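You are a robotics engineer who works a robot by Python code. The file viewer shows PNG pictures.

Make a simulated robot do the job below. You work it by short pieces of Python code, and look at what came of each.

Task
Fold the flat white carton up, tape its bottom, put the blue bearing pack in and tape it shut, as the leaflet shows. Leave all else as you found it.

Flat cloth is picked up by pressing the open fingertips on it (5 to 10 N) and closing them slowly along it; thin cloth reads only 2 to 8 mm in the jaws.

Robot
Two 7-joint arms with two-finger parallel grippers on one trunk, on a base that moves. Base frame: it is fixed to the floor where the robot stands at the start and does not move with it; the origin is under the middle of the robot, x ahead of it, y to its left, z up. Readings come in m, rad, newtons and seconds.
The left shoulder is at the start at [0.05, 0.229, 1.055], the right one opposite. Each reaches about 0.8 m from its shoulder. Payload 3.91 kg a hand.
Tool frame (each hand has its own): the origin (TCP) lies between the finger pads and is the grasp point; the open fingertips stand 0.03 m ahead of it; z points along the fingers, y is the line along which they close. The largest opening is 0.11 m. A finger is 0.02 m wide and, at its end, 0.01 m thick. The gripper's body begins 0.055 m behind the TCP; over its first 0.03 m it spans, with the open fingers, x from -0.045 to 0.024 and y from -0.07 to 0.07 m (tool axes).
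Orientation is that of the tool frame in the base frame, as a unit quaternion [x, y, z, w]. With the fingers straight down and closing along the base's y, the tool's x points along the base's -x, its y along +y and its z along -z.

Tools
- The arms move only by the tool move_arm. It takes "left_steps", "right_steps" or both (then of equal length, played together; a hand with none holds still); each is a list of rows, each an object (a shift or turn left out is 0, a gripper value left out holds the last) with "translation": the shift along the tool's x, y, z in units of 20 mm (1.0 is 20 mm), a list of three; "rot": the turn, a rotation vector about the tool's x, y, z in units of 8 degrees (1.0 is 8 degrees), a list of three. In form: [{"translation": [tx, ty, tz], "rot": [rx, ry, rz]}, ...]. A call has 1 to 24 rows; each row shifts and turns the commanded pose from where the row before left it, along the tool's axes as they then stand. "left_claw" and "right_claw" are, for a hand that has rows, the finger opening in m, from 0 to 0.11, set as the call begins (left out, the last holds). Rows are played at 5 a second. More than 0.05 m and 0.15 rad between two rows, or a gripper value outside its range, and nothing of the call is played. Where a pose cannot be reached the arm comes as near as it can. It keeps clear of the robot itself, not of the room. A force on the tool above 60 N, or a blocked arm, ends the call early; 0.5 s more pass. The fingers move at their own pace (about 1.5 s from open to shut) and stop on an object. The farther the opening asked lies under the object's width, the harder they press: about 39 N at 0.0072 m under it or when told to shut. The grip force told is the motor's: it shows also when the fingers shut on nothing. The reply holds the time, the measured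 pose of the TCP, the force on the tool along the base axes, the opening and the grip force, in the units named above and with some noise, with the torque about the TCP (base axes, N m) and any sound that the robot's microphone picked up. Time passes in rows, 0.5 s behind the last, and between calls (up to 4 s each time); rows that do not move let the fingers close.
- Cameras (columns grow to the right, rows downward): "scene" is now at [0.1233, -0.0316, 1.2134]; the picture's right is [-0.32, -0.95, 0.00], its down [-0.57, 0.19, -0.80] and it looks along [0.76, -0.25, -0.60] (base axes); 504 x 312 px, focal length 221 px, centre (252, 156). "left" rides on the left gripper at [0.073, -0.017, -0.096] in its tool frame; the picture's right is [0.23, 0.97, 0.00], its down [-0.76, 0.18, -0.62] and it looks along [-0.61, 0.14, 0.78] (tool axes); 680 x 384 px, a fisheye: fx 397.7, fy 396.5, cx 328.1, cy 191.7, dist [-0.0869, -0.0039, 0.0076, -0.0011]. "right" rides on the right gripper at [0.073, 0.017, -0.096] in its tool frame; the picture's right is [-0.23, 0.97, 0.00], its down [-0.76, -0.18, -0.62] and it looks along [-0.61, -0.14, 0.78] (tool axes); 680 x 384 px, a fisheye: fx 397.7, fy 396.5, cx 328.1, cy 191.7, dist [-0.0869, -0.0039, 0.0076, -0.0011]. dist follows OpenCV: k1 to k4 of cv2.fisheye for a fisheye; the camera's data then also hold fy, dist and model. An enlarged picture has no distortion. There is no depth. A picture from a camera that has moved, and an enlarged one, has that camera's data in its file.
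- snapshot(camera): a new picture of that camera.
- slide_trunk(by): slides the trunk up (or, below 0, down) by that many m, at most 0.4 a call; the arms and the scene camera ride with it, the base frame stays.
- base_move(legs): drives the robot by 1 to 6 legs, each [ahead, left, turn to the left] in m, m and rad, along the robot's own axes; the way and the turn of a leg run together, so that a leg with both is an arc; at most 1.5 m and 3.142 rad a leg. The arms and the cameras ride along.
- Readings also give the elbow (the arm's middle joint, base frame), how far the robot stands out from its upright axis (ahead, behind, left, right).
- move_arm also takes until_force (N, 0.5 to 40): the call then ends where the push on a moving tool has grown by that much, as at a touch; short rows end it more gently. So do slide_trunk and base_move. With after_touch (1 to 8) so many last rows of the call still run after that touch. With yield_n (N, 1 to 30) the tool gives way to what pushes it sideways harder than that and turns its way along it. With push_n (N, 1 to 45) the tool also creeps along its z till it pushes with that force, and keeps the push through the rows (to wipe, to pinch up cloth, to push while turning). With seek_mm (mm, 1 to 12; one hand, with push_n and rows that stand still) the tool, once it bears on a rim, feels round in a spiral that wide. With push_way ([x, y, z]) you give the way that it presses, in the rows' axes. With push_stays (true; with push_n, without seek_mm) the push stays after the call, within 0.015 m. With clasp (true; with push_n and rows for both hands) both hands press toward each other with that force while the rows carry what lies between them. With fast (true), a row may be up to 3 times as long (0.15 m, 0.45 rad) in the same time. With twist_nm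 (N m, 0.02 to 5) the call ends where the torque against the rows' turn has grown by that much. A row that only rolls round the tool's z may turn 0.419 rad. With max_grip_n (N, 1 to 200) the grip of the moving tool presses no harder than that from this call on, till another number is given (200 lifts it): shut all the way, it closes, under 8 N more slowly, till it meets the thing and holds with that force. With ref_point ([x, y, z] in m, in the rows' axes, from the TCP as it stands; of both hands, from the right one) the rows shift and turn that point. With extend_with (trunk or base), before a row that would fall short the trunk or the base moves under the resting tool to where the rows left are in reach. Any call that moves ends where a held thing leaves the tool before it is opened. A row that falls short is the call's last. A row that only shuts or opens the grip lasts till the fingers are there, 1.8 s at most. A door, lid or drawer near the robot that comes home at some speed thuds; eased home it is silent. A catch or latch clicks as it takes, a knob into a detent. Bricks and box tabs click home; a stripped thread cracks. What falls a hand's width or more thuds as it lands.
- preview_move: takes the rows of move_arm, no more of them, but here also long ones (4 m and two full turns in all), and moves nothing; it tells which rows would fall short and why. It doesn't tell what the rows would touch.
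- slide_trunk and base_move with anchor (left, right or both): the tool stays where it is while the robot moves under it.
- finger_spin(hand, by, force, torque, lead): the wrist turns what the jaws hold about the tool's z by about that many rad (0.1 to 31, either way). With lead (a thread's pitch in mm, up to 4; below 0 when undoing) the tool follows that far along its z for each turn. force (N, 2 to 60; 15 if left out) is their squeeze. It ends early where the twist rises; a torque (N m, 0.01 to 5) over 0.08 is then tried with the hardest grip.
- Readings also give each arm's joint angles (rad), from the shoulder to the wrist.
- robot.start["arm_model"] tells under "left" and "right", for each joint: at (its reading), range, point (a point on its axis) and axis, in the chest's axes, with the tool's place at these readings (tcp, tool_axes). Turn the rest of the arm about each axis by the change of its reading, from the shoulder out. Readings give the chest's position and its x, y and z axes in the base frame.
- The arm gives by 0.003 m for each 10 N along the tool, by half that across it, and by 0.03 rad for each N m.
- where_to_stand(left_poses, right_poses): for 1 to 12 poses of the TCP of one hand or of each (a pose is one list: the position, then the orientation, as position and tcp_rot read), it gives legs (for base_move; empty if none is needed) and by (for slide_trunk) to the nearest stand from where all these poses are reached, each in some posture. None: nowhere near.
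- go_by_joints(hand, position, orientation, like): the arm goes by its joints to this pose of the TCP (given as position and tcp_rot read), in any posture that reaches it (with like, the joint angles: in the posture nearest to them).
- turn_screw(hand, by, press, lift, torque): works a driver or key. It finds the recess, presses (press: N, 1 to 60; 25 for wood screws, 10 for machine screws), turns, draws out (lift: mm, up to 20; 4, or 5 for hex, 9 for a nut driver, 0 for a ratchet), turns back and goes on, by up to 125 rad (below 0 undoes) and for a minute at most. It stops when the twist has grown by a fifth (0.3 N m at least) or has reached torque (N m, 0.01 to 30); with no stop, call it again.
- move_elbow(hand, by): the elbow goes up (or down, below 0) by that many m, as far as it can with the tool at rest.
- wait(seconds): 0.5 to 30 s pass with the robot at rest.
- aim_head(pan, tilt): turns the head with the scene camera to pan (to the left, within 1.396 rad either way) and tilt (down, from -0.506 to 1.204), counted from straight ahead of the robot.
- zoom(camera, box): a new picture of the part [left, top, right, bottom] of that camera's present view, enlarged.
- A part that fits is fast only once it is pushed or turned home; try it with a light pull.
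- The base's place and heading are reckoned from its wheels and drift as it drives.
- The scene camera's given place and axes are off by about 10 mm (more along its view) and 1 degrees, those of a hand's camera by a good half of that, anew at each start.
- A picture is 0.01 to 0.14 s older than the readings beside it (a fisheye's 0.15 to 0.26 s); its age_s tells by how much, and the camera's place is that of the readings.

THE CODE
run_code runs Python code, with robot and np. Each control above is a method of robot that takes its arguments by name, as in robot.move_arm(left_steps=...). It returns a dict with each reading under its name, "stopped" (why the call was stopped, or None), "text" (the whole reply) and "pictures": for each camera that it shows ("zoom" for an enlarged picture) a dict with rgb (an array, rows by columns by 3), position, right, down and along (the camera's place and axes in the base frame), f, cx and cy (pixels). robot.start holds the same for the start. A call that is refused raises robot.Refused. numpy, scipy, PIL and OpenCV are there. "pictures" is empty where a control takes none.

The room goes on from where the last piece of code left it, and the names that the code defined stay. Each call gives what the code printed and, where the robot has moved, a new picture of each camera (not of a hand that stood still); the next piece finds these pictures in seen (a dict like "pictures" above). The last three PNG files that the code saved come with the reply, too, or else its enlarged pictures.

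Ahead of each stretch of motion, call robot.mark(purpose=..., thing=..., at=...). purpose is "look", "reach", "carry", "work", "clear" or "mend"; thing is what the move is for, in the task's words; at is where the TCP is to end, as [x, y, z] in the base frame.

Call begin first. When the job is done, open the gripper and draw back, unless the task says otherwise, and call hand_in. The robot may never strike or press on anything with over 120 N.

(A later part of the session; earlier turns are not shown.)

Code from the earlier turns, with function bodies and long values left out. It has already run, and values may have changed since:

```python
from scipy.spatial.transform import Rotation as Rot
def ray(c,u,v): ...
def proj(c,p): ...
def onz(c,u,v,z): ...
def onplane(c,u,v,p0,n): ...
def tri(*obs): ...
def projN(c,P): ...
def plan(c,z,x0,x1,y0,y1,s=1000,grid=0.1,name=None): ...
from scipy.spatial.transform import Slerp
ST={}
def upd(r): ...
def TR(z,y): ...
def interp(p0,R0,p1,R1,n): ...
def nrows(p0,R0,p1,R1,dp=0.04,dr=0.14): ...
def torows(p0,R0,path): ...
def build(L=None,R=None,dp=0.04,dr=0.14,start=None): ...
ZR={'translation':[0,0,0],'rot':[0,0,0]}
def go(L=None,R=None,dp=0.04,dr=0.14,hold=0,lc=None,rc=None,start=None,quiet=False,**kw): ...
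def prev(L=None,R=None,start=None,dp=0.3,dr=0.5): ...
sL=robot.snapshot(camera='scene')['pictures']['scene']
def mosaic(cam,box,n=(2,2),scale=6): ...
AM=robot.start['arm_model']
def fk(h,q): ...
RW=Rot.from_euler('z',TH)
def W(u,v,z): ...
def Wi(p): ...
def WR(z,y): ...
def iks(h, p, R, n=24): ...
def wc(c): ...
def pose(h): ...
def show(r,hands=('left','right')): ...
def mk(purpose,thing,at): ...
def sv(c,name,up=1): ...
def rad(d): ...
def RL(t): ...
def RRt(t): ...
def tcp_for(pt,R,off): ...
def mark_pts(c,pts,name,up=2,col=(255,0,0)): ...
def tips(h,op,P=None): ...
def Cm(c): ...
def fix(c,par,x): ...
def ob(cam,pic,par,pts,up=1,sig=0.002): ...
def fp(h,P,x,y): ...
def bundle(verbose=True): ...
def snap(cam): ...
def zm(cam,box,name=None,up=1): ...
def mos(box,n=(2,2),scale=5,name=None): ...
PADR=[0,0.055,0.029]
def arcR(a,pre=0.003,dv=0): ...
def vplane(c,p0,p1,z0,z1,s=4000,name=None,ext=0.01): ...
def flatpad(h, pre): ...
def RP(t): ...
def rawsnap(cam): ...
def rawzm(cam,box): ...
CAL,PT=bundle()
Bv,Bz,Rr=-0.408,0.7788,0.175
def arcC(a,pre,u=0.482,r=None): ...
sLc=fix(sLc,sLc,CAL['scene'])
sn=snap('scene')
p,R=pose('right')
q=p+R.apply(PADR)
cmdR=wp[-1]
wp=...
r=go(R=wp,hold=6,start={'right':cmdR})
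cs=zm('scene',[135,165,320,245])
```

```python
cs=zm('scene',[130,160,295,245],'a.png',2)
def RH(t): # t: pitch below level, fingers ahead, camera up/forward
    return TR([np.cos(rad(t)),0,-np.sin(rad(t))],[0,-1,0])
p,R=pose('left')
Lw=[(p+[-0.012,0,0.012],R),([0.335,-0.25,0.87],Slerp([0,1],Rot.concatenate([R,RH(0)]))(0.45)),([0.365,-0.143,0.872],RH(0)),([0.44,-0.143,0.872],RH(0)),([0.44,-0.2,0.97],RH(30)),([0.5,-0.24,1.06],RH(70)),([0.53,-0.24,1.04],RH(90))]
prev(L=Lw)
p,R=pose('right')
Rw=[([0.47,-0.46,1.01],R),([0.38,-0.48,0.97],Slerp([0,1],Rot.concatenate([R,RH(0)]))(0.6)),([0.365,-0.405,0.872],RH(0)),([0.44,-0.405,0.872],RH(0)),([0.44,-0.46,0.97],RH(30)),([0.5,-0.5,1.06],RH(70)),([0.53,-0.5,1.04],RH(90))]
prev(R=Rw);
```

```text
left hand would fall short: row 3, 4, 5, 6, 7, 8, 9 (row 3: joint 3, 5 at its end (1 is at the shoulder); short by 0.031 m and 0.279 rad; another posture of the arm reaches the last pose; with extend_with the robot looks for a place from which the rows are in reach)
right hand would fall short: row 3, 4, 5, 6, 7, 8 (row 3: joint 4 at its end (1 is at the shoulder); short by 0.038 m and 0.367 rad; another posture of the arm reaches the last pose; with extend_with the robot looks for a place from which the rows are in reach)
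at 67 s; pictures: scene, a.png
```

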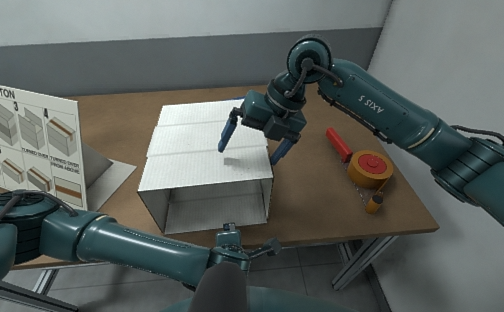

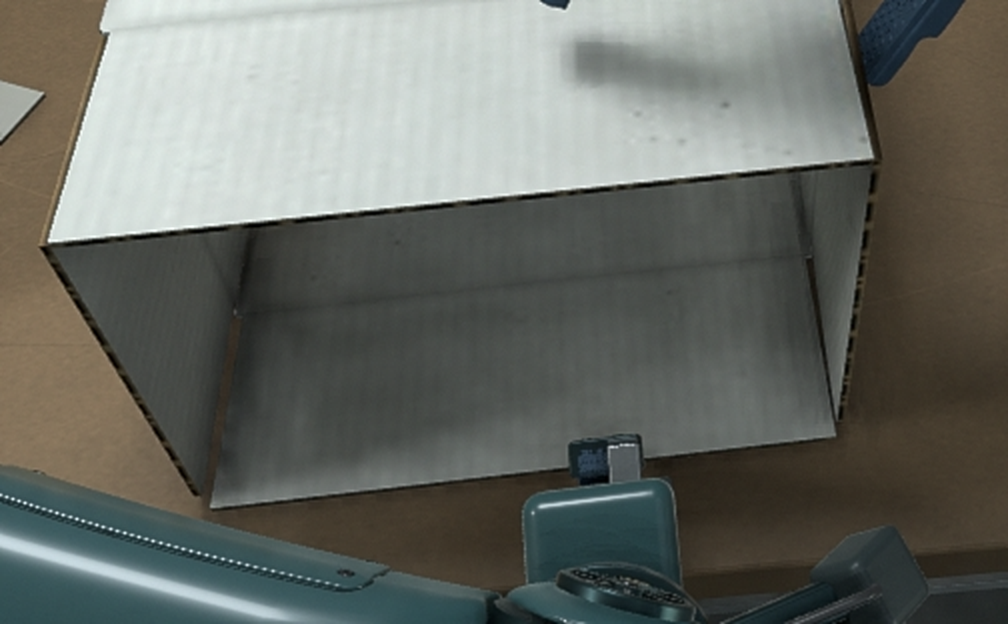

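```python
def pv(L=None,R=None,dp=0.1,dr=0.3,start=None):
    rows=build(L,R,dp,dr,start)
    n=len(next(iter(rows.values())))
    if n>24: return pv(L,R,dp*1.3,dr*1.3,start)
    return robot.preview_move(**{h+'_steps':rows[h] for h in rows})['text'][:230]+' [n=%d]'%n
def sh(w,d): return [(np.array(p)+d,R) for p,R in w]
pL,RLc=pose('left'); pR,RRc=pose('right')
for du,dz,t0 in[(0,0,25),(0.08,0,0),(0.08,0,15),(0.14,0,0),(0.14,0,10),(0.2,0,0)]:
    d=np.array([du,0,dz])
    Lw=[(pL+[-0.012,0,0.012]+d,RLc),([0.335+du,-0.25,0.87],Slerp([0,1],Rot.concatenate([RLc,RH(t0)]))(0.45)),([0.375+du,-0.143,0.885],RH(t0)),([0.44+du,-0.143,0.872],RH(t0)),([0.44+du,-0.2,0.97],RH(30+t0)),([0.44+du,-0.24,1.05],RH(60+t0)),([0.53,-0.24,1.04],RH(90+t0))]
    Rw=[(pR+d,RRc),([0.47+du,-0.46,1.01],RRc),([0.38+du,-0.48,0.97],Slerp([0,1],Rot.concatenate([RRc,RH(t0)]))(0.6)),([0.375+du,-0.405,0.885],RH(t0)),([0.44+du,-0.405,0.872],RH(t0)),([0.44+du,-0.46,0.97],RH(30+t0)),([0.44+du,-0.5,1.05],RH(60+t0)),([0.53,-0.5,1.04],RH(90+t0))]
    print(du,dz,t0,'\n  ',pv(L=Lw),'\n  ',pv(R=Rw))
```

```text
0 0 25 
   left hand would fall short: row 5, 6, 7, 8, 9, 10 (row 5: joint 3, 4, 5 at its end (1 is at the shoulder); short by 0.016 m and 0.122 rad; another posture of the arm reaches the last pose; with extend_with the robot looks for a pl [n=15] 
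   right hand would fall short: row 5, 6, 7, 8 (row 5: joint 4 at its end (1 is at the shoulder); short by 0.024 m and 0.175 rad; another posture of the arm reaches the last pose; with extend_with the robot looks for a place from whi [n=14]
0.08 0 0 
   left hand would fall short: row 4, 5, 6, 7, 8, 9, 10, 11 (row 4: joint 3, 5 at its end (1 is at the shoulder); short by 0.031 m and 0.279 rad; another posture of the arm reaches the last pose; with extend_with the robot looks for  [n=15] 
   right hand would fall short: row 6, 7, 8, 9, 10, 11, 12 (row 6: joint 5 at its end (1 is at the shoulder); short by 0.004 m and 0.035 rad; another posture of the arm reaches the last pose; with extend_with the robot looks for a pl [n=16]
0.08 0 15 
   left hand would fall short: row 4, 5, 6, 7, 8, 9, 10 (row 4: joint 3, 5 at its end (1 is at the shoulder); short by 0.007 m and 0.052 rad; another posture of the arm reaches the last pose; with extend_with the robot looks for a pl [n=15] 
   right hand would fall short: row 6, 7, 8, 9 (row 6: joint 5 at its end (1 is at the shoulder); short by 0.037 m and 0.175 rad; another posture of the arm reaches the last pose; with extend_with the robot looks for a place from whi [n=14]
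0.14 0 0 
   left hand would fall short: row 5, 6, 7, 8, 9, 10, 11, 12 (row 5: joint 5 at its end (1 is at the shoulder); short by 0.03 m and 0.262 rad; another posture of the arm reaches the last pose; with extend_with the robot looks for a p [n=16] 
   right hand would fall short: row 8, 9, 10, 11, 12, 13 (row 8: joint 5 at its end (1 is at the shoulder); short by 0.037 m and 0.209 rad; another posture of the arm reaches the last pose; with extend_with the robot looks for a plac [n=17]
0.14 0 10 
   left hand would fall short: row 5, 6, 7, 8, 9, 10, 11 (row 5: joint 3, 5 at its end (1 is at the shoulder); short by 0.013 m and 0.105 rad; another posture of the arm reaches the last pose; with extend_with the robot looks for a p [n=16] 
   right hand would fall short: row 7, 8, 9, 10 (row 7: joint 5 at its end (1 is at the shoulder); short by 0.038 m and 0.192 rad; another posture of the arm reaches the last pose; with extend_with the robot looks for a place from wh [n=15]
0.2 0 0 
   left hand would fall short: row 5, 6, 7, 8, 9, 10, 11, 12 (row 5: joint 5 at its end (1 is at the shoulder); short by 0.022 m and 0.192 rad; another posture of the arm reaches the last pose; with extend_with the robot looks for a  [n=16] 
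   right hand would fall short: row 8, 9, 10, 11, 12, 13 (row 8: joint 5 at its end (1 is at the shoulder); short by 0.029 m and 0.157 rad; another posture of the arm reaches the last pose; with extend_with the robot looks for a plac [n=17]
at 67 s; pictures: scene
```

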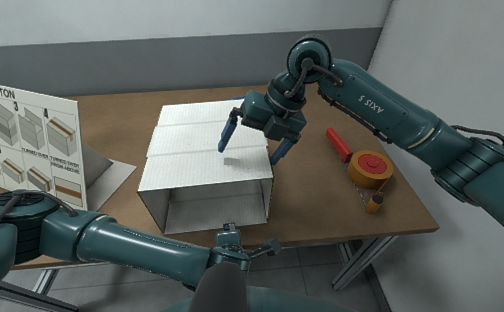

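```python
def skew(a): return np.array([[0,-a[2],a[1]],[a[2],0,-a[0]],[-a[1],a[0],0]])
AX={h:[np.array(a)/np.linalg.norm(a) for a in AM[h]['axis']] for h in('left','right')}
KK={h:[(skew(a),skew(a)@skew(a)) for a in AX[h]] for h in AX}
PP={h:np.array(AM[h]['point']) for h in AX}; RNG={h:np.array(AM[h]['range']) for h in AX}
def fkj(h,q):
    R=np.eye(3);t=np.zeros(3);pts=[];axs=[]
    for i in range(7):
        p=PP[h][i]; pts.append(R@p+t); axs.append(R@AX[h][i]); d=q[i]-AM[h]['at'][i]
        Ri=np.eye(3)+np.sin(d)*KK[h][i][0]+(1-np.cos(d))*KK[h][i][1]
        t=R@(p-Ri@p)+t;R=R@Ri
    p=R@np.array(AM[h]['tcp'])+t; axs=np.array(axs);pts=np.array(pts)
    return p,R@np.array(AM[h]['tool_axes']).T,pts,np.vstack([np.cross(axs,p-pts).T,axs.T])
def chest():
    return Wi(np.array(ST['chest position'])),RW.inv().as_matrix()@np.array(ST['chest axes']).T
def ikn(h,p,R,q0,ch=None,it=60,center=0.0):
    c,Cx=ch or chest(); p=Cx.T@(np.array(p)-c); R=Cx.T@R.as_matrix(); q=np.array(q0,float); lo,hi=RNG[h].T
    for k in range(it):
        pp,RR,pts,J=fkj(h,q); e=np.r_[p-pp,Rot.from_matrix(R@RR.T).as_rotvec()]
        Jp=J.T@np.linalg.inv(J@J.T+1e-4*np.eye(6)); dq=Jp@e
        if center and k<it-8:
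            s=(2*q-lo-hi)/(hi-lo); g=-s**7; dq+=center*(np.eye(7)-Jp@J)@g
        elif np.abs(e).max()<1e-4: break
        q=np.clip(q+dq*min(1,0.3/max(1e-9,np.abs(dq).max())),lo,hi)
    pp,RR,pts,J=fkj(h,q); e=np.r_[p-pp,0.2*Rot.from_matrix(R@RR.T).as_rotvec()]
    return q,np.linalg.norm(e),pts@Cx.T+c
def best(h,p,R,sgn,ch=None,n=10):
    rs=np.random.RandomState(1); lo,hi=RNG[h].T; out=[]
    for k in range(n):
        q0=np.array([rs.uniform(0,1.5),rs.uniform(.3,1.3),rs.uniform(-1.5,0),1.6,rs.uniform(-2,2),sgn*1.2,rs.uniform(-2.5,2.5)])
        q,e,pts=ikn(h,p,R,q0,ch,center=0.5)
        if e<1e-3 and q[5]*sgn>0: out.append((np.minimum(q-lo,hi-q).min(),q,pts[3]))
    if not out: return None
    return max(out,key=lambda o:o[0])
def rep(nm,h,p,R,ch=None):
    for sgn in(1,-1):
        b=best(h,p,R,sgn,ch); print('%-16s'%nm,h[0],sgn,'none' if b is None else 'margin %.2f q %s elbow %s'%(b[0],b[1].round(2),b[2].round(2)))
def RG(phi): # gun in hand, fingers ahead, handle leaning left by phi
    return Rot.from_rotvec([-rad(phi),0,0])*RH(0)
print(chest())
rep('flap pre','left',[0.375,-0.143,0.872],RH(0)); rep('flap','left',[0.44,-0.143,0.872],RH(0)); rep('up','left',[0.52,-0.24,1.04],RH(90))
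rep('flap pre','right',[0.375,-0.405,0.872],RH(0)); rep('flap','right',[0.44,-0.405,0.872],RH(0)); rep('up','right',[0.52,-0.5,1.04],RH(90))
rep('gun pick','right',[0.61,-0.675,0.81],RH(90))
for nm,v,z,ph in[('start',-0.515,0.91,-35),('mid',-0.38,0.98,0),('end',-0.225,0.92,45)]:
    R=RG(ph); rep('gun '+nm,'right',np.array([0.53,v,z])+R.apply([0.19,0,0]),R)
```

```text
(array([ 0.037 , -0.3275,  1.174 ]), array([[ 1.    , -0.001 , -0.0007],
       [ 0.001 ,  1.    ,  0.0001],
       [ 0.0007, -0.0001,  1.    ]]))
flap pre         l 1 margin 0.34 q [-0.45  0.64 -0.67  2.17  1.6   0.87  1.77] elbow [-0.01  0.08  0.94]
flap pre         l -1 margin 0.34 q [-0.36  0.72 -0.79  2.17 -1.49 -0.98 -1.37] elbow [0.02 0.1  0.94]
flap             l 1 margin 0.44 q [-0.41  0.35 -0.4   2.07  1.67  0.51  1.61] elbow [-0.01  0.    0.9 ]
flap             l -1 margin 0.44 q [-0.3   0.54 -0.58  2.07 -1.39 -0.72 -1.48] elbow [0.02 0.05 0.91]
up               l 1 margin 0.52 q [ 1.86  0.44 -1.79  1.57 -1.31  1.48  1.09] elbow [0.36 0.02 1.25]
up               l -1 margin 0.48 q [ 1.81  0.45 -1.72  1.57  1.79 -1.53 -2.04] elbow [0.37 0.02 1.24]
flap pre         r 1 margin 0.47 q [-0.16  0.44 -1.06  2.05  1.65  1.12  1.56] elbow [ 0.05 -0.67  0.89]
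flap pre         r -1 margin 0.47 q [-0.03  0.5  -1.2   2.05 -1.43 -1.24 -1.57] elbow [ 0.09 -0.69  0.89]
flap             r 1 margin 0.56 q [-0.03  0.39 -0.98  1.95  1.78  1.02  1.53] elbow [ 0.09 -0.66  0.88]
flap             r -1 margin 0.56 q [ 0.19  0.49 -1.23  1.95 -1.24 -1.25 -1.54] elbow [ 0.15 -0.69  0.9 ]
up               r 1 margin 0.49 q [ 1.86  0.67 -1.79  1.67 -1.35  1.51  0.96] elbow [ 0.33 -0.73  1.24]
up               r -1 margin 0.46 q [ 1.82  0.68 -1.73  1.67  1.76 -1.55 -2.17] elbow [ 0.33 -0.74  1.23]
gun pick         r 1 margin 0.76 q [ 1.26  0.67 -1.6   0.93 -1.64  1.25  0.27] elbow [ 0.33 -0.73  1.1 ]
gun pick         r -1 margin 0.19 q [ 1.09 -0.21  1.21  0.93 -1.05 -1.48  2.49] elbow [ 0.36 -0.51  1.04]
gun start        r 1 margin 0.18 q [ 0.57  1.32 -0.92  2.31  2.69  0.94  2.3 ] elbow [ 0.15 -0.85  1.1 ]
gun start        r -1 margin 0.20 q [ 1.04  1.36 -1.43  2.31 -0.48 -0.99 -0.71] elbow [ 0.16 -0.86  1.13]
gun mid          r 1 margin 0.30 q [ 0.53 -0.09 -0.65  2.22  2.53  1.34  0.45] elbow [ 0.26 -0.52  0.92]
gun mid          r -1 margin 0.30 q [ 1.11  0.39 -1.16  2.22 -0.28 -1.68 -1.99] elbow [ 0.35 -0.66  1.05]
gun end          r 1 none
gun end          r -1 none
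at 67 s; pictures: none, as the robot has not moved
```

```python
cl=snap('left'); sv(cl,'a.png',1.5)
for n,(a,b,z) in dict(wheelfront=(533,150,0.2),caster=(556,100,0.05),wheel2=(598,10,0.2)).items(): print(n,onz(cl,a,b,z))
def RGy(phi,psi,flip=False):
    R=Rot.from_euler('z',rad(psi))*RG(phi)
    return R
def gunpath(cu,cv,psi,top):
    tr=np.array([-np.sin(rad(psi)),np.cos(rad(psi)),0]); c=np.array([cu,cv,0]); out=[]
    for s,z,ph in[(-.16,-.04,-25),(-.143,-.04,-25),(-.14,.012,-15),(-.06,.012,0),(.05,.012,10),(.13,.012,25),(.143,-.01,40),(.143,-.05,42),(.15,-.06,20)]:
        R=RGy(ph,psi); out.append((c+tr*s+[0,0,top+z]+R.apply([0.19,0,0]),R))
    return out
def track(h,path,q0,ch):
    q=np.array(q0); ms=[];el=[];er=0; lo,hi=RNG[h].T; qs=[]
    for p,R in path:
        q,e,pts=ikn(h,p,R,q,ch,it=30,center=0.3); ms.append(np.minimum(q-lo,hi-q).min()); el.append(pts[3]); er=max(er,e); qs.append(q)
    return er,np.array(ms),np.array(el),np.array(qs)
q0=np.array([0.8,0.7,-0.8,1.2,-0.5,1.4,0.5])
for psi in(60,75,90):
  for cu0,cz in[(0.04,1.17),(0.04,1.28),(0.10,1.17),(0.10,1.28)]:
    for cv in(-0.30,-0.38):
        o=[]
        for top in(0.968,0.885):
            er,ms,el,qs=track('right',gunpath(0.52,cv,psi,top),q0,(np.array([cu0,-0.3275,cz]),np.eye(3)))
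            o.append('err %.3f m %.2f elbow v %.2f'%(er,ms.min(),el[:,1].min()))
        print(psi,cu0,cz,cv,o)
```

```text
wheelfront [ 0.1762 -0.1317  0.2   ]
caster [ 0.1453 -0.2069  0.05  ]
wheel2 [ 0.1686 -0.4297  0.2   ]
60 0.04 1.17 -0.3 ['err 0.040 m 0.00 elbow v -0.73', 'err 0.000 m 0.04 elbow v -0.73']
60 0.04 1.17 -0.38 ['err 0.063 m 0.00 elbow v -0.77', 'err 0.016 m 0.00 elbow v -0.76']
60 0.04 1.28 -0.3 ['err 0.000 m 0.13 elbow v -0.73', 'err 0.000 m 0.37 elbow v -0.72']
60 0.04 1.28 -0.38 ['err 0.000 m 0.02 elbow v -0.76', 'err 0.002 m 0.10 elbow v -0.78']
60 0.1 1.17 -0.3 ['err 0.132 m 0.00 elbow v -0.74', 'err 0.001 m 0.00 elbow v -0.72']
60 0.1 1.17 -0.38 ['err 0.149 m 0.00 elbow v -0.80', 'err 0.085 m 0.00 elbow v -0.80']
60 0.1 1.28 -0.3 ['err 0.000 m 0.09 elbow v -0.72', 'err 0.000 m 0.28 elbow v -0.73']
60 0.1 1.28 -0.38 ['err 0.054 m 0.00 elbow v -0.79', 'err 0.000 m 0.11 elbow v -0.75']
75 0.04 1.17 -0.3 ['err 0.910 m 0.00 elbow v -0.54', 'err 0.022 m 0.05 elbow v -0.73']
75 0.04 1.17 -0.38 ['err 0.918 m 0.00 elbow v -0.59', 'err 0.921 m 0.00 elbow v -0.58']
75 0.04 1.28 -0.3 ['err 0.946 m 0.00 elbow v -0.54', 'err 1.014 m 0.00 elbow v -0.54']
75 0.04 1.28 -0.38 ['err 0.943 m 0.00 elbow v -0.58', 'err 0.066 m 0.19 elbow v -0.77']
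75 0.1 1.17 -0.3 ['err 0.105 m 0.00 elbow v -0.73', 'err 0.046 m 0.00 elbow v -0.72']
75 0.1 1.17 -0.38 ['err 0.298 m 0.00 elbow v -0.83', 'err 0.126 m 0.00 elbow v -0.80']
75 0.1 1.28 -0.3 ['err 0.020 m 0.00 elbow v -0.72', 'err 0.001 m 0.10 elbow v -0.74']
75 0.1 1.28 -0.38 ['err 0.089 m 0.00 elbow v -0.80', 'err 1.022 m 0.00 elbow v -0.58']
90 0.04 1.17 -0.3 ['err 0.072 m 0.00 elbow v -0.78', 'err 0.086 m 0.02 elbow v -0.78']
90 0.04 1.17 -0.38 ['err 0.088 m 0.00 elbow v -0.83', 'err 0.082 m 0.00 elbow v -0.81']
90 0.04 1.28 -0.3 ['err 0.093 m 0.08 elbow v -0.77', 'err 0.122 m 0.30 elbow v -0.74']
90 0.04 1.28 -0.38 ['err 0.090 m 0.05 elbow v -0.80', 'err 0.119 m 0.28 elbow v -0.78']
90 0.1 1.17 -0.3 ['err 0.177 m 0.00 elbow v -0.79', 'err 0.061 m 0.00 elbow v -0.79']
90 0.1 1.17 -0.38 ['err 0.183 m 0.00 elbow v -0.85', 'err 0.078 m 0.00 elbow v -0.83']
90 0.1 1.28 -0.3 ['err 0.960 m 0.00 elbow v -0.52', 'err 1.001 m 0.00 elbow v -0.51']
90 0.1 1.28 -0.38 ['err 0.947 m 0.00 elbow v -0.55', 'err 0.992 m 0.00 elbow v -0.55']
at 67 s; pictures: a.png
```

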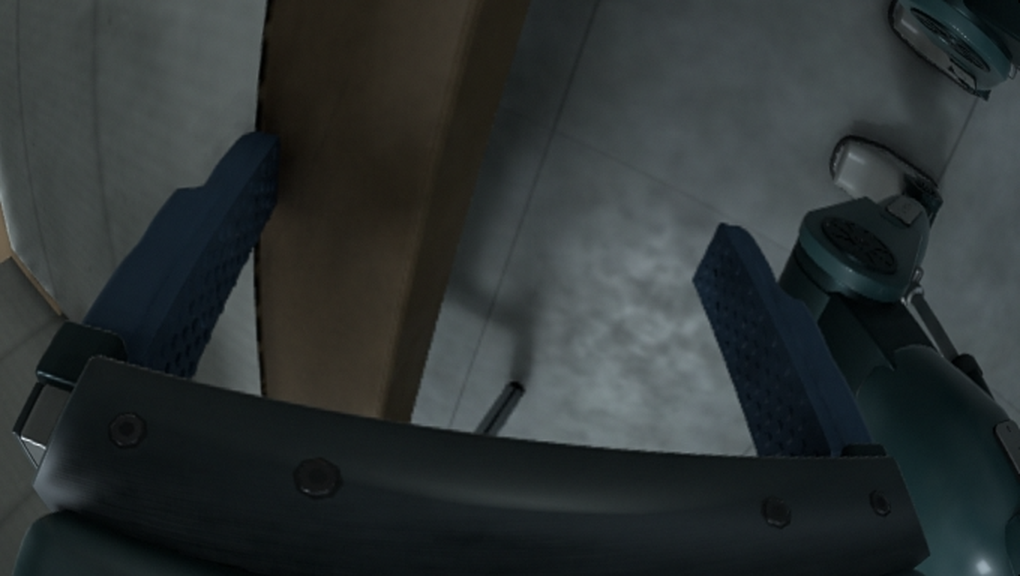

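```python
def jpath(h,q0,q1,n=10):
    c,Cx=chest()
    for s in np.linspace(0,1,n+1):
        q=np.array(q0)*(1-s)+np.array(q1)*s; p,R,pts,J=fkj(h,q); p=Cx@p+c;R=Cx@R;pts=pts@Cx.T+c
        ext=np.array([p+R@np.array(o) for o in[(0,.065,.03),(0,-.065,.03),(.1,0,-.1),(0,.07,-.055),(0,-.07,-.055)]])
        print('%.1f'%s,'tcp',p.round(3),'z',R[:,2].round(2),'wrist',pts[5].round(2),'elbow',pts[3].round(2),'maxu %.3f minz %.3f'%(ext[:,0].max(),ext[:,2].min()))
pL,RLc=pose('left')
lift=(pL+[-0.03,0.06,0.09],RLc)
print(pv(L=[(pL+[-0.008,0,0.012],RLc),lift]))
qa,e,_=ikn('left',*lift,ST['left_joint angles']); print(qa,e)
pre=([0.365,-0.143,0.885],RH(0))
qb,e,_=ikn('left',*pre,[-0.2,0.8,-0.9,2.17,-1.4,-1.0,-1.4]); print(qb,e)
jpath('left',qa,qb)
for n,(a,b,z) in dict(flapL_top=(45,246,.958),flapL_bot=(196,494,.786),flapR_top=(877,162,.958),flapR_bot=(840,420,.786),bl=(212,509,.783),br=(836,436,.783)).items(): print(n,onz(cs,a/2,b/2,z))
```

```text
every row is in reach [n=3]
[ 1.1782  0.5094 -1.8563  2.4405 -2.5823  1.7277  0.3905] 5.183893300031318e-06
[-0.2849  0.8054 -0.9102  2.2267 -1.4493 -1.0933 -1.3852] 6.5902263490701155e-06
0.0 tcp [ 0.322 -0.245  0.873] z [ 0.45 -0.   -0.89] wrist [ 0.24 -0.24  1.04] elbow [0.34 0.04 1.06] maxu 0.394 minz 0.817
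0.1 tcp [ 0.27  -0.291  0.851] z [ 0.17 -0.24 -0.95] wrist [ 0.24 -0.24  1.03] elbow [0.32 0.04 1.03] maxu 0.338 minz 0.809
0.2 tcp [ 0.224 -0.336  0.856] z [-0.07 -0.49 -0.87] wrist [ 0.24 -0.24  1.02] elbow [0.3  0.05 1.  ] maxu 0.297 minz 0.828
0.3 tcp [ 0.197 -0.375  0.882] z [-0.22 -0.72 -0.66] wrist [ 0.24 -0.24  1.01] elbow [0.27 0.06 0.98] maxu 0.277 minz 0.860
0.4 tcp [ 0.194 -0.401  0.919] z [-0.23 -0.9  -0.38] wrist [ 0.24 -0.23  0.99] elbow [0.24 0.07 0.96] maxu 0.275 minz 0.904
0.5 tcp [ 0.217 -0.41   0.954] z [-0.09 -0.99 -0.11] wrist [ 0.23 -0.22  0.97] elbow [0.2  0.08 0.94] maxu 0.291 minz 0.947
0.6 tcp [ 0.258 -0.397  0.977] z [ 0.15 -0.98  0.11] wrist [ 0.23 -0.21  0.96] elbow [0.17 0.08 0.94] maxu 0.326 minz 0.965
0.7 tcp [ 0.306 -0.361  0.979] z [ 0.45 -0.87  0.22] wrist [ 0.22 -0.2   0.94] elbow [0.13 0.09 0.93] maxu 0.377 minz 0.958
0.8 tcp [ 0.347 -0.303  0.961] z [ 0.73 -0.65  0.22] wrist [ 0.21 -0.18  0.92] elbow [0.1  0.1  0.93] maxu 0.413 minz 0.937
0.9 tcp [ 0.37  -0.228  0.926] z [ 0.93 -0.35  0.13] wrist [ 0.19 -0.16  0.9 ] elbow [0.07 0.11 0.94] maxu 0.421 minz 0.909
1.0 tcp [ 0.365 -0.143  0.885] z [ 1. -0. -0.] wrist [ 0.17 -0.14  0.88] elbow [0.03 0.11 0.95] maxu 0.395 minz 0.885
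flapL_top [ 0.4255 -0.1427  0.958 ]
flapL_bot [ 0.4267 -0.1368  0.786 ]
flapR_top [ 0.4251 -0.4017  0.958 ]
flapR_bot [ 0.4262 -0.397   0.786 ]
bl [ 0.421  -0.1431  0.783 ]
br [ 0.4209 -0.3946  0.783 ]
at 67 s; pictures: scene
```

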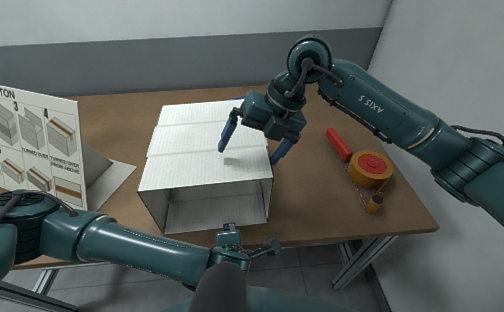

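```python
lift=(np.array([0.325,-0.17,0.885]),RLc)
Lw=[(pL+[-0.006,0,0.012],RLc),(pL+[-0.025,0.02,0.07],RLc),lift]
print(pv(L=Lw))
mk('reach','white carton',lift[0])
r=go(L=Lw,dp=0.035)
r=upd(robot.base_move(legs=[[-0.13,0,0]],anchor='right')); show(r); print(chest())
qa=ST['left_joint angles']
pre=([0.36,-0.141,0.885],RH(0))
qb,e,_=ikn('left',*pre,[0.2,0.7,-0.9,1.9,-1.2,-0.9,-1.4],center=0.3); print(qb,e)
jpath('left',qa,qb)
```

```text
left hand would fall short: row 4 (row 4: joint 4 at its end (1 is at the shoulder); short by 0.03 m and 0.0 rad; the last pose is in reach with the trunk moved by 0.05 m; with extend_with the robot looks for a place from which th [n=4]
t 69.1 stopped: None
left [ 0.3301 -0.1961  0.873 ] z [ 0.425 -0.    -0.905] y [-0.905  0.006 -0.425] F [ 0.5 -0.3 -0.3] T [-0.01  0.01  0.  ] open 0.11 grip 0.0
    q [ 1.22  0.74 -1.87  2.51 -2.59  1.6   0.27] elbow [0.31 0.09 1.08]
  >> left hand out of reach, approached as far as the arm can: row 7 (row 7: joint 4 at its end (1 is at the shoulder); short by 0.027 m and 0.0 rad)
  >> left joints allow a turn about the tool's z of: [3.84, -3.316]
t 72.4 stopped: None
left [ 0.2    -0.1946  0.8731] z [ 0.426 -0.    -0.905] y [-0.905  0.    -0.426] F [-0.7  0.8 -0.7] T [0.   0.02 0.02] open 0.11 grip 0.0
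    q [ 1.22  0.74 -1.87  2.51 -2.59  1.6   0.27] elbow [0.18 0.1  1.08]
right [ 0.4846 -0.3715  0.9946] z [-0.004  0.458 -0.889] y [ 0.005 -0.889 -0.458] F [-0.  -0.1  0.4] T [-0.03 -0.02 -0.01] open 0.11 grip 0.2
    q [ 1.23  0.27 -0.94  1.13 -1.74  1.57  0.72] elbow [ 0.25 -0.63  1.08]
(array([-0.0929, -0.3292,  1.1729]), array([[ 0.9999, -0.0034,  0.0003],
       [ 0.0034,  0.9999, -0.    ],
       [-0.0003,  0.    ,  1.    ]]))
[ 0.0947  0.7309 -0.9044  2.0099 -1.1357 -0.9586 -1.4422] 3.7956831466548488e-06
0.0 tcp [ 0.199 -0.196  0.873] z [ 0.43 -0.   -0.9 ] wrist [ 0.12 -0.2   1.05] elbow [0.18 0.1  1.08] maxu 0.271 minz 0.818
0.1 tcp [ 0.165 -0.244  0.854] z [ 0.2  -0.23 -0.95] wrist [ 0.13 -0.2   1.04] elbow [0.17 0.1  1.06] maxu 0.234 minz 0.811
0.2 tcp [ 0.137 -0.293  0.857] z [ 0.01 -0.46 -0.89] wrist [ 0.14 -0.2   1.02] elbow [0.16 0.09 1.04] maxu 0.205 minz 0.823
0.3 tcp [ 0.123 -0.337  0.877] z [-0.11 -0.69 -0.72] wrist [ 0.14 -0.21  1.01] elbow [0.14 0.09 1.02] maxu 0.198 minz 0.852
0.4 tcp [ 0.129 -0.37   0.908] z [-0.13 -0.87 -0.48] wrist [ 0.15 -0.21  1.  ] elbow [0.13 0.09 1.  ] maxu 0.205 minz 0.891
0.5 tcp [ 0.158 -0.387  0.942] z [-0.02 -0.97 -0.22] wrist [ 0.16 -0.2   0.98] elbow [0.11 0.09 0.98] maxu 0.228 minz 0.932
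0.6 tcp [ 0.204 -0.382  0.968] z [ 0.19 -0.98  0.  ] wrist [ 0.17 -0.2   0.97] elbow [0.09 0.09 0.97] maxu 0.273 minz 0.965
0.7 tcp [ 0.26  -0.352  0.977] z [ 0.46 -0.88  0.15] wrist [ 0.17 -0.19  0.95] elbow [0.06 0.09 0.96] maxu 0.331 minz 0.969
0.8 tcp [ 0.313 -0.299  0.965] z [ 0.73 -0.66  0.19] wrist [ 0.17 -0.17  0.93] elbow [0.04 0.09 0.95] maxu 0.379 minz 0.951
0.9 tcp [ 0.35  -0.226  0.933] z [ 0.93 -0.36  0.13] wrist [ 0.17 -0.16  0.91] elbow [0.02 0.09 0.94] maxu 0.401 minz 0.921
1.0 tcp [ 0.36  -0.141  0.885] z [ 1.  0. -0.] wrist [ 0.17 -0.14  0.88] elbow [-0.01  0.1   0.93] maxu 0.390 minz 0.885
at 72 s; pictures: scene, left
```

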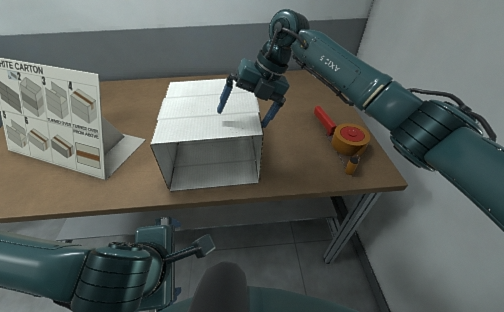

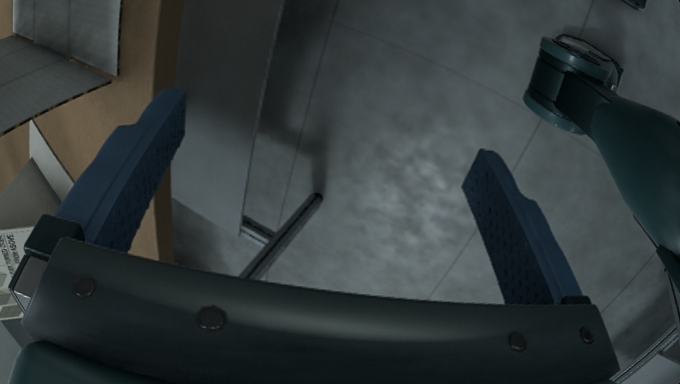

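```python
def gj(h,p,R,like):
    r=upd(robot.go_by_joints(hand=h,position=W(*p).tolist(),orientation=(RW*R).as_quat().tolist(),like=[float(x) for x in like])); show(r,(h,)); return r
mk('reach','white carton',[0.35,-0.141,0.885])
r=gj('left',[0.35,-0.141,0.885],RH(0),qb)
cs=zm('scene',[140,125,280,200],'a.png',2)
```

```text
t 76.3 stopped: None
left [ 0.3499 -0.1417  0.8862] z [ 1.     0.006 -0.004] y [ 0.006 -1.    -0.002] F [-0.1 -0.2 -0.1] T [0.01 0.02 0.02] open 0.11 grip 0.1
    q [ 0.12  0.76 -0.97  2.04 -1.13 -1.02 -1.43] elbow [-0.    0.1   0.94]
at 76 s; pictures: scene, left, a.png
```

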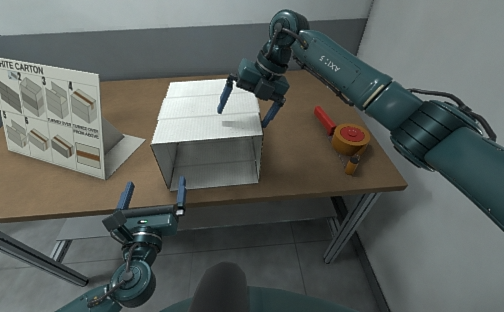

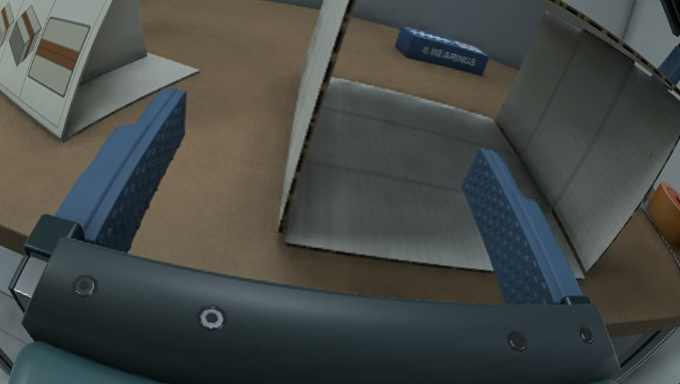

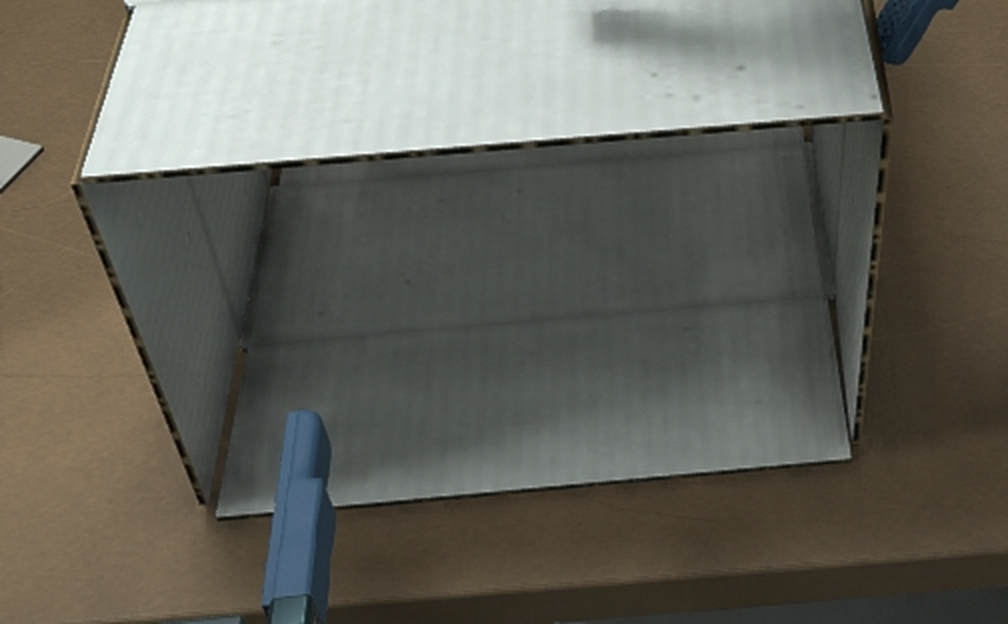

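```python
cl=snap('left')
print('L bot',tri((cl,281,232),(cs,203/2,503/2)),'R bot',tri((cl,586,276),(cs,857/2,441/2)),'bl',tri((cl,286,242),(cs,218/2,516/2)))
for n,(a,b) in dict(Ltop=(76,186),Lbot=(203,503),Rtop=(887,119),Rbot=(857,441)).items(): print(n,onplane(cs,a/2,b/2,[0.4265,0,0],[1,0,0]))
for (a,b) in[(350,2),(325,80),(303,150),(281,232)]: print(onplane(cl,a,b,[0.4265,0,0],[1,0,0]))
print('far bottom corners',onz(cl,330,77,.783),onz(cl,492,119,.783))
```

```text
L bot (array([ 0.4275, -0.1316,  0.7862]), [0.0013, 0.0013]) R bot (array([ 0.4265, -0.3931,  0.7816]), [0.001, 0.001]) bl (array([ 0.4259, -0.1358,  0.7795]), [0.0017, 0.0017])
Ltop [ 0.4265 -0.1399  0.9562]
Lbot [ 0.4265 -0.1321  0.7855]
Rtop [ 0.4265 -0.4006  0.9553]
Rbot [ 0.4265 -0.3929  0.7831]
[ 0.4265 -0.138   0.9269]
[ 0.4265 -0.1359  0.8882]
[ 0.4265 -0.1334  0.8486]
[ 0.4265 -0.131   0.789 ]
far bottom corners [ 0.6929 -0.1647  0.783 ] [ 0.6896 -0.3832  0.783 ]
at 76 s; pictures: none, as the robot has not moved
```

```python
mk('reach','white carton',[0.445,-0.133,0.885])
r=go(L=[([0.40,-0.135,0.885],RH(0)),([0.445,-0.134,0.885],RH(0))],lc=0.035,dp=0.02,quiet=True)
r=upd(robot.move_arm(left_steps=[ZR]*2,left_claw=0.0,max_grip_n=25)); show(r)
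pR,RRc=pose('right')
def RHd(t): return RH(t)*Rot.from_rotvec([0,0,np.pi])   # camera below / behind
liftR=(np.array([0.44,-0.47,1.03]),RRc)
print(pv(R=[(pR+[0,-0.025,0.01],RRc),liftR]))
qa,e,_=ikn('right',*liftR,ST['right_joint angles']); print(qa,e)
qb,e,_=ikn('right',[0.34,-0.397,0.885],RHd(0),[0.3,0.5,-1.2,1.9,-1.2,-1.2,1.6],center=0.3); print(qb,e)
jpath('right',qa,qb)
```

```text
t 80.2 stopped: None
left [ 0.444  -0.1347  0.8845] z [ 1.    -0.001  0.008] y [-0.001 -1.     0.003] F [ 0.1 -0.  -0.1] T [ 0.13 -0.04 -0.03] open 0.0025 grip 24.0
    q [ 0.33  0.66 -0.94  1.77 -1.03 -0.85 -1.4 ] elbow [0.05 0.08 0.94]
right [ 0.4841 -0.3715  0.9945] z [-0.004  0.458 -0.889] y [ 0.005 -0.889 -0.458] F [-0.6 -0.1  0.4] T [-0.02 -0.02 -0.02] open 0.11 grip 0.0
    q [ 1.23  0.27 -0.94  1.13 -1.74  1.57  0.72] elbow [ 0.25 -0.63  1.08]
  >> left joints allow a turn about the tool's z of: [1.92, -4.363]
every row is in reach [n=2]
[ 1.175   0.5694 -0.8388  1.4449 -1.6263  1.6904  0.758 ] 7.449972155305336e-06
[ 0.1616  0.4104 -1.084   1.9242 -1.2102 -1.1239  1.5071] 1.8270913421422132e-06
0.0 tcp [ 0.44 -0.47  1.03] z [-0.    0.46 -0.89] wrist [ 0.44 -0.56  1.2 ] elbow [ 0.21 -0.71  1.08] maxu 0.540 minz 0.974
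0.1 tcp [ 0.443 -0.416  1.004] z [ 0.06  0.64 -0.77] wrist [ 0.43 -0.54  1.15] elbow [ 0.2  -0.71  1.05] maxu 0.537 minz 0.939
0.2 tcp [ 0.441 -0.369  0.988] z [ 0.13  0.78 -0.61] wrist [ 0.42 -0.52  1.1 ] elbow [ 0.19 -0.7   1.03] maxu 0.526 minz 0.918
0.3 tcp [ 0.435 -0.331  0.98 ] z [ 0.21  0.88 -0.42] wrist [ 0.4  -0.5   1.06] elbow [ 0.18 -0.7   1.  ] maxu 0.509 minz 0.909
0.4 tcp [ 0.428 -0.305  0.977] z [ 0.31  0.92 -0.23] wrist [ 0.37 -0.48  1.02] elbow [ 0.16 -0.69  0.98] maxu 0.486 minz 0.910
0.5 tcp [ 0.422 -0.293  0.976] z [ 0.44  0.9  -0.04] wrist [ 0.34 -0.46  0.98] elbow [ 0.14 -0.69  0.96] maxu 0.462 minz 0.916
0.6 tcp [ 0.416 -0.295  0.972] z [0.58 0.81 0.1 ] wrist [ 0.31 -0.45  0.95] elbow [ 0.12 -0.68  0.94] maxu 0.463 minz 0.900
0.7 tcp [ 0.408 -0.308  0.962] z [0.73 0.66 0.18] wrist [ 0.27 -0.43  0.93] elbow [ 0.1  -0.68  0.92] maxu 0.459 minz 0.866
0.8 tcp [ 0.395 -0.332  0.943] z [0.87 0.46 0.19] wrist [ 0.23 -0.42  0.91] elbow [ 0.07 -0.67  0.91] maxu 0.445 minz 0.834
0.9 tcp [ 0.373 -0.363  0.917] z [0.96 0.24 0.12] wrist [ 0.19 -0.41  0.89] elbow [ 0.04 -0.67  0.9 ] maxu 0.416 minz 0.807
1.0 tcp [ 0.34  -0.397  0.885] z [ 1. -0. -0.] wrist [ 0.15 -0.4   0.88] elbow [ 0.01 -0.67  0.89] maxu 0.370 minz 0.785
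at 80 s; pictures: scene, left
```

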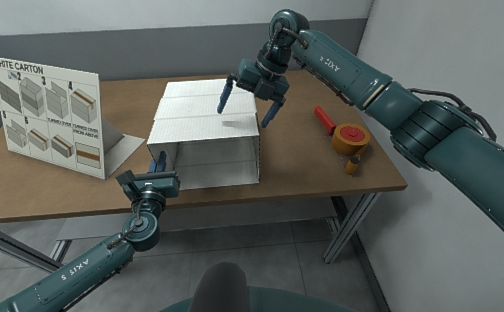

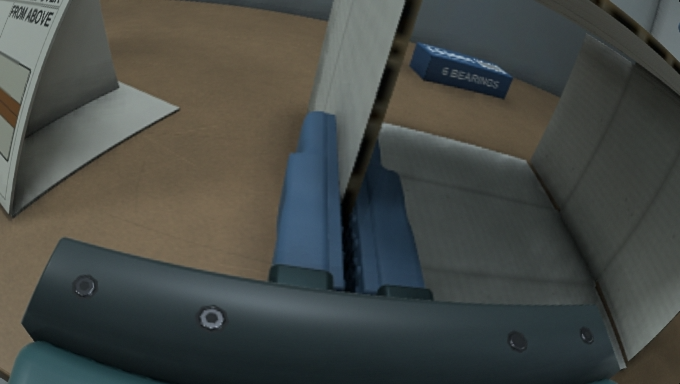

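```python
liftR=(np.array([0.29,-0.50,0.96]),RRt(35))
Rw=[(pR+[-0.005,-0.025,0.012],RRc),([0.40,-0.46,1.0],RRt(30)),liftR]
print(pv(R=Rw))
qa,e,_=ikn('right',*liftR,ST['right_joint angles']); print(qa,e)
jpath('right',qa,qb)
```

```text
every row is in reach [n=5]
[ 0.6719  1.0043 -0.6868  2.0884 -1.521   1.374   0.8496] 1.4291197189845725e-07
0.0 tcp [ 0.29 -0.5   0.96] z [-0.    0.57 -0.82] wrist [ 0.29 -0.61  1.12] elbow [ 0.08 -0.81  1.04] maxu 0.390 minz 0.898
0.1 tcp [ 0.3   -0.45   0.959] z [ 0.05  0.75 -0.66] wrist [ 0.29 -0.59  1.08] elbow [ 0.08 -0.8   1.02] maxu 0.394 minz 0.890
0.2 tcp [ 0.31  -0.408  0.963] z [ 0.13  0.87 -0.48] wrist [ 0.29 -0.57  1.05] elbow [ 0.08 -0.79  1.01] maxu 0.394 minz 0.892
0.3 tcp [ 0.321 -0.376  0.97 ] z [ 0.23  0.93 -0.28] wrist [ 0.28 -0.55  1.02] elbow [ 0.08 -0.78  0.99] maxu 0.391 minz 0.902
0.4 tcp [ 0.334 -0.356  0.977] z [ 0.35  0.93 -0.1 ] wrist [ 0.27 -0.53  1.  ] elbow [ 0.08 -0.76  0.97] maxu 0.383 minz 0.915
0.5 tcp [ 0.347 -0.346  0.979] z [0.49 0.87 0.04] wrist [ 0.25 -0.51  0.97] elbow [ 0.07 -0.75  0.95] maxu 0.394 minz 0.918
0.6 tcp [ 0.359 -0.345  0.975] z [0.64 0.76 0.14] wrist [ 0.24 -0.49  0.95] elbow [ 0.06 -0.73  0.94] maxu 0.410 minz 0.889
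0.7 tcp [ 0.367 -0.352  0.963] z [0.78 0.6  0.18] wrist [ 0.22 -0.47  0.93] elbow [ 0.05 -0.72  0.92] maxu 0.419 minz 0.860
0.8 tcp [ 0.368 -0.365  0.942] z [0.89 0.41 0.17] wrist [ 0.2  -0.44  0.91] elbow [ 0.04 -0.7   0.91] maxu 0.417 minz 0.832
0.9 tcp [ 0.359 -0.38   0.916] z [0.97 0.21 0.1 ] wrist [ 0.17 -0.42  0.9 ] elbow [ 0.03 -0.68  0.9 ] maxu 0.401 minz 0.807
1.0 tcp [ 0.34  -0.397  0.885] z [ 1. -0. -0.] wrist [ 0.15 -0.4   0.88] elbow [ 0.01 -0.67  0.89] maxu 0.370 minz 0.785
at 80 s; pictures: scene
```

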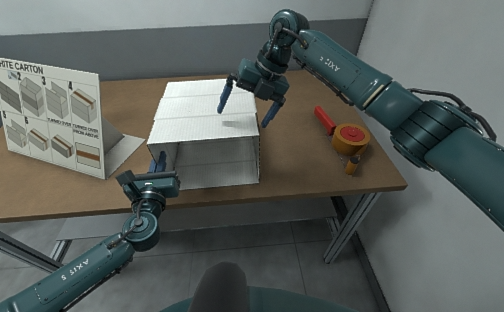

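```python
liftR=(np.array([0.28,-0.50,0.96]),RRt(35))
mk('reach','white carton',[0.34,-0.395,0.885])
r=go(R=[(pR+[-0.005,-0.025,0.012],RRc),([0.40,-0.46,1.0],RRt(30)),liftR],rc=0.04,dp=0.04)
r=gj('right',[0.34,-0.395,0.885],RHd(0),qb)
cs=zm('scene',[140,125,280,200],'a.png',2); cr=snap('right'); cl=snap('left')
```

```text
t 82.3 stopped: None
right [ 0.2802 -0.5002  0.9615] z [ 0.003  0.572 -0.82 ] y [-0.005 -0.82  -0.572] F [-0.3 -0.6  0.2] T [0.02 0.02 0.  ] open 0.0397 grip 0.0
    q [ 0.66  1.04 -0.69  2.13 -1.51  1.35  0.87] elbow [ 0.08 -0.82  1.05]
  >> right joints allow a turn about the tool's z of: [2.094, -3.84]
t 86.5 stopped: None
right [ 0.3398 -0.3956  0.8855] z [ 1.  0. -0.] y [-0.     1.    -0.004] F [ 0.4  0.  -0.4] T [-0.02 -0.02  0.03] open 0.0397 grip 0.1
    q [ 0.12  0.39 -1.04  1.92 -1.23 -1.09  1.48] elbow [ 0.   -0.66  0.88]
at 87 s; pictures: scene, right, left, a.png
```

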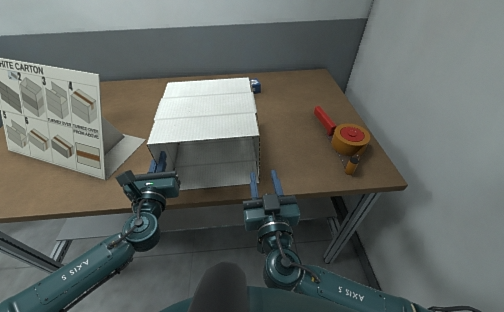

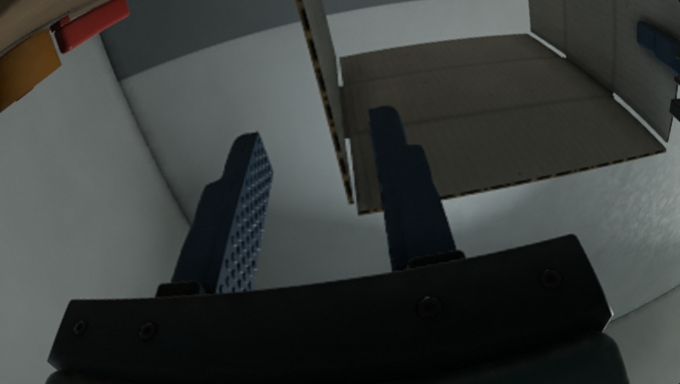

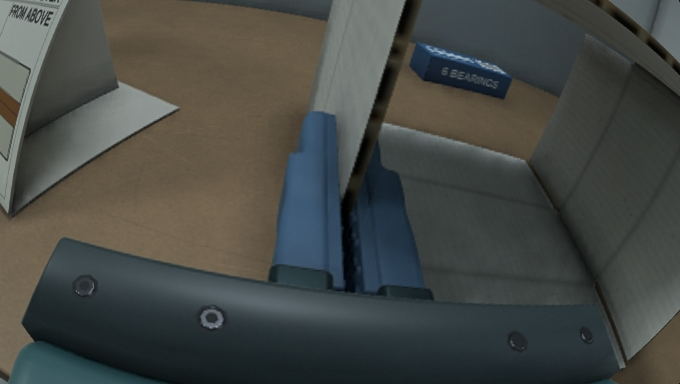

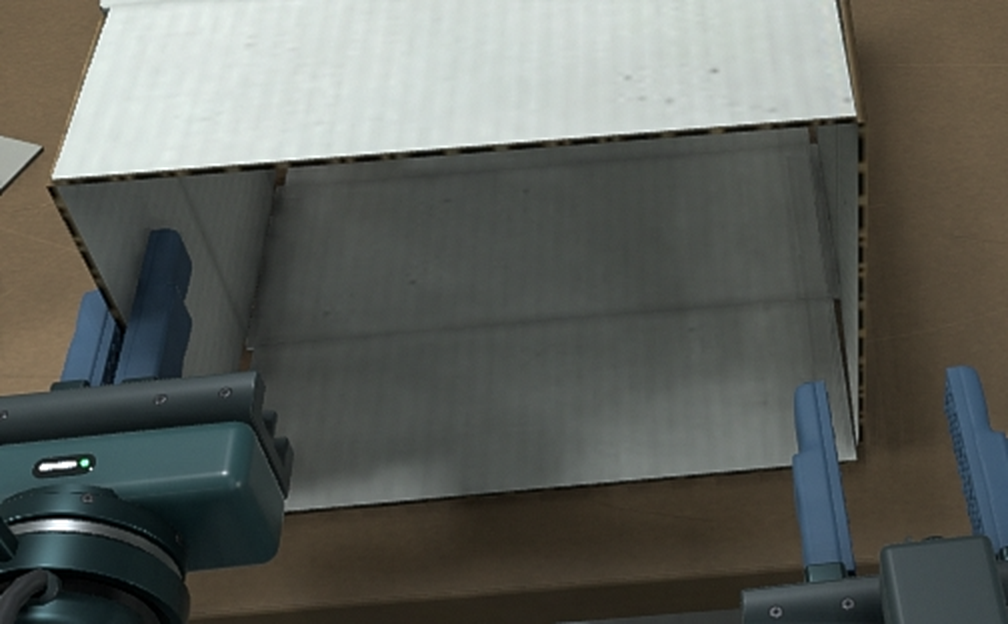

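```python
print(tri((cr,350,203),(cs,862/2,122/2)))
fv=[onplane(cs,862/2,b/2,[0.4265,0,0],[1,0,0]) for b in(122,260,441)]; print(fv)
fv2=[onplane(cr,a,b,[0.4265,0,0],[1,0,0]) for a,b in((350,203),(325,100),(300,2))]; print(fv2)
vR=float(np.interp(0.885,[f[2] for f in fv2[::-1]],[f[1] for f in fv2[::-1]])); print(vR)
mk('reach','white carton',[0.444,-0.394,0.885])
r=go(R=[([0.444,-0.394,0.885],RHd(0))],dp=0.025,quiet=True)
r=upd(robot.move_arm(right_steps=[ZR]*2,right_claw=0.0,max_grip_n=25)); show(r)
```

```text
(array([ 0.4211, -0.3938,  0.9596]), [0.0023, 0.0023])
[array([ 0.4265, -0.3923,  0.9551]), array([ 0.4265, -0.3934,  0.8895]), array([ 0.4265, -0.395 ,  0.783 ])]
[array([ 0.4265, -0.3967,  0.9644]), array([ 0.4265, -0.3968,  0.895 ]), array([ 0.4265, -0.397 ,  0.8416])]
-0.3968612526838654
t 90.0 stopped: None
left [ 0.4449 -0.1327  0.8841] z [1.    0.    0.008] y [ 0.    -1.     0.002] F [-0.   3.1 -1.5] T [ 0.06 -0.05  0.17] open 0.0025 grip 24.0
    q [ 0.33  0.66 -0.94  1.77 -1.03 -0.86 -1.39] elbow [0.05 0.08 0.94]
right [ 0.4452 -0.3953  0.8849] z [ 1.    -0.011 -0.   ] y [ 0.011  1.    -0.001] F [ 0.5 -2.9 -0.1] T [ 0.    0.   -0.21] open 0.003 grip 24.1
    q [ 0.33  0.29 -0.95  1.64 -1.11 -0.94  1.53] elbow [ 0.07 -0.63  0.89]
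  >> right joints allow a turn about the tool's z of: [1.571, -5.411]
at 90 s; pictures: scene, right, left
```

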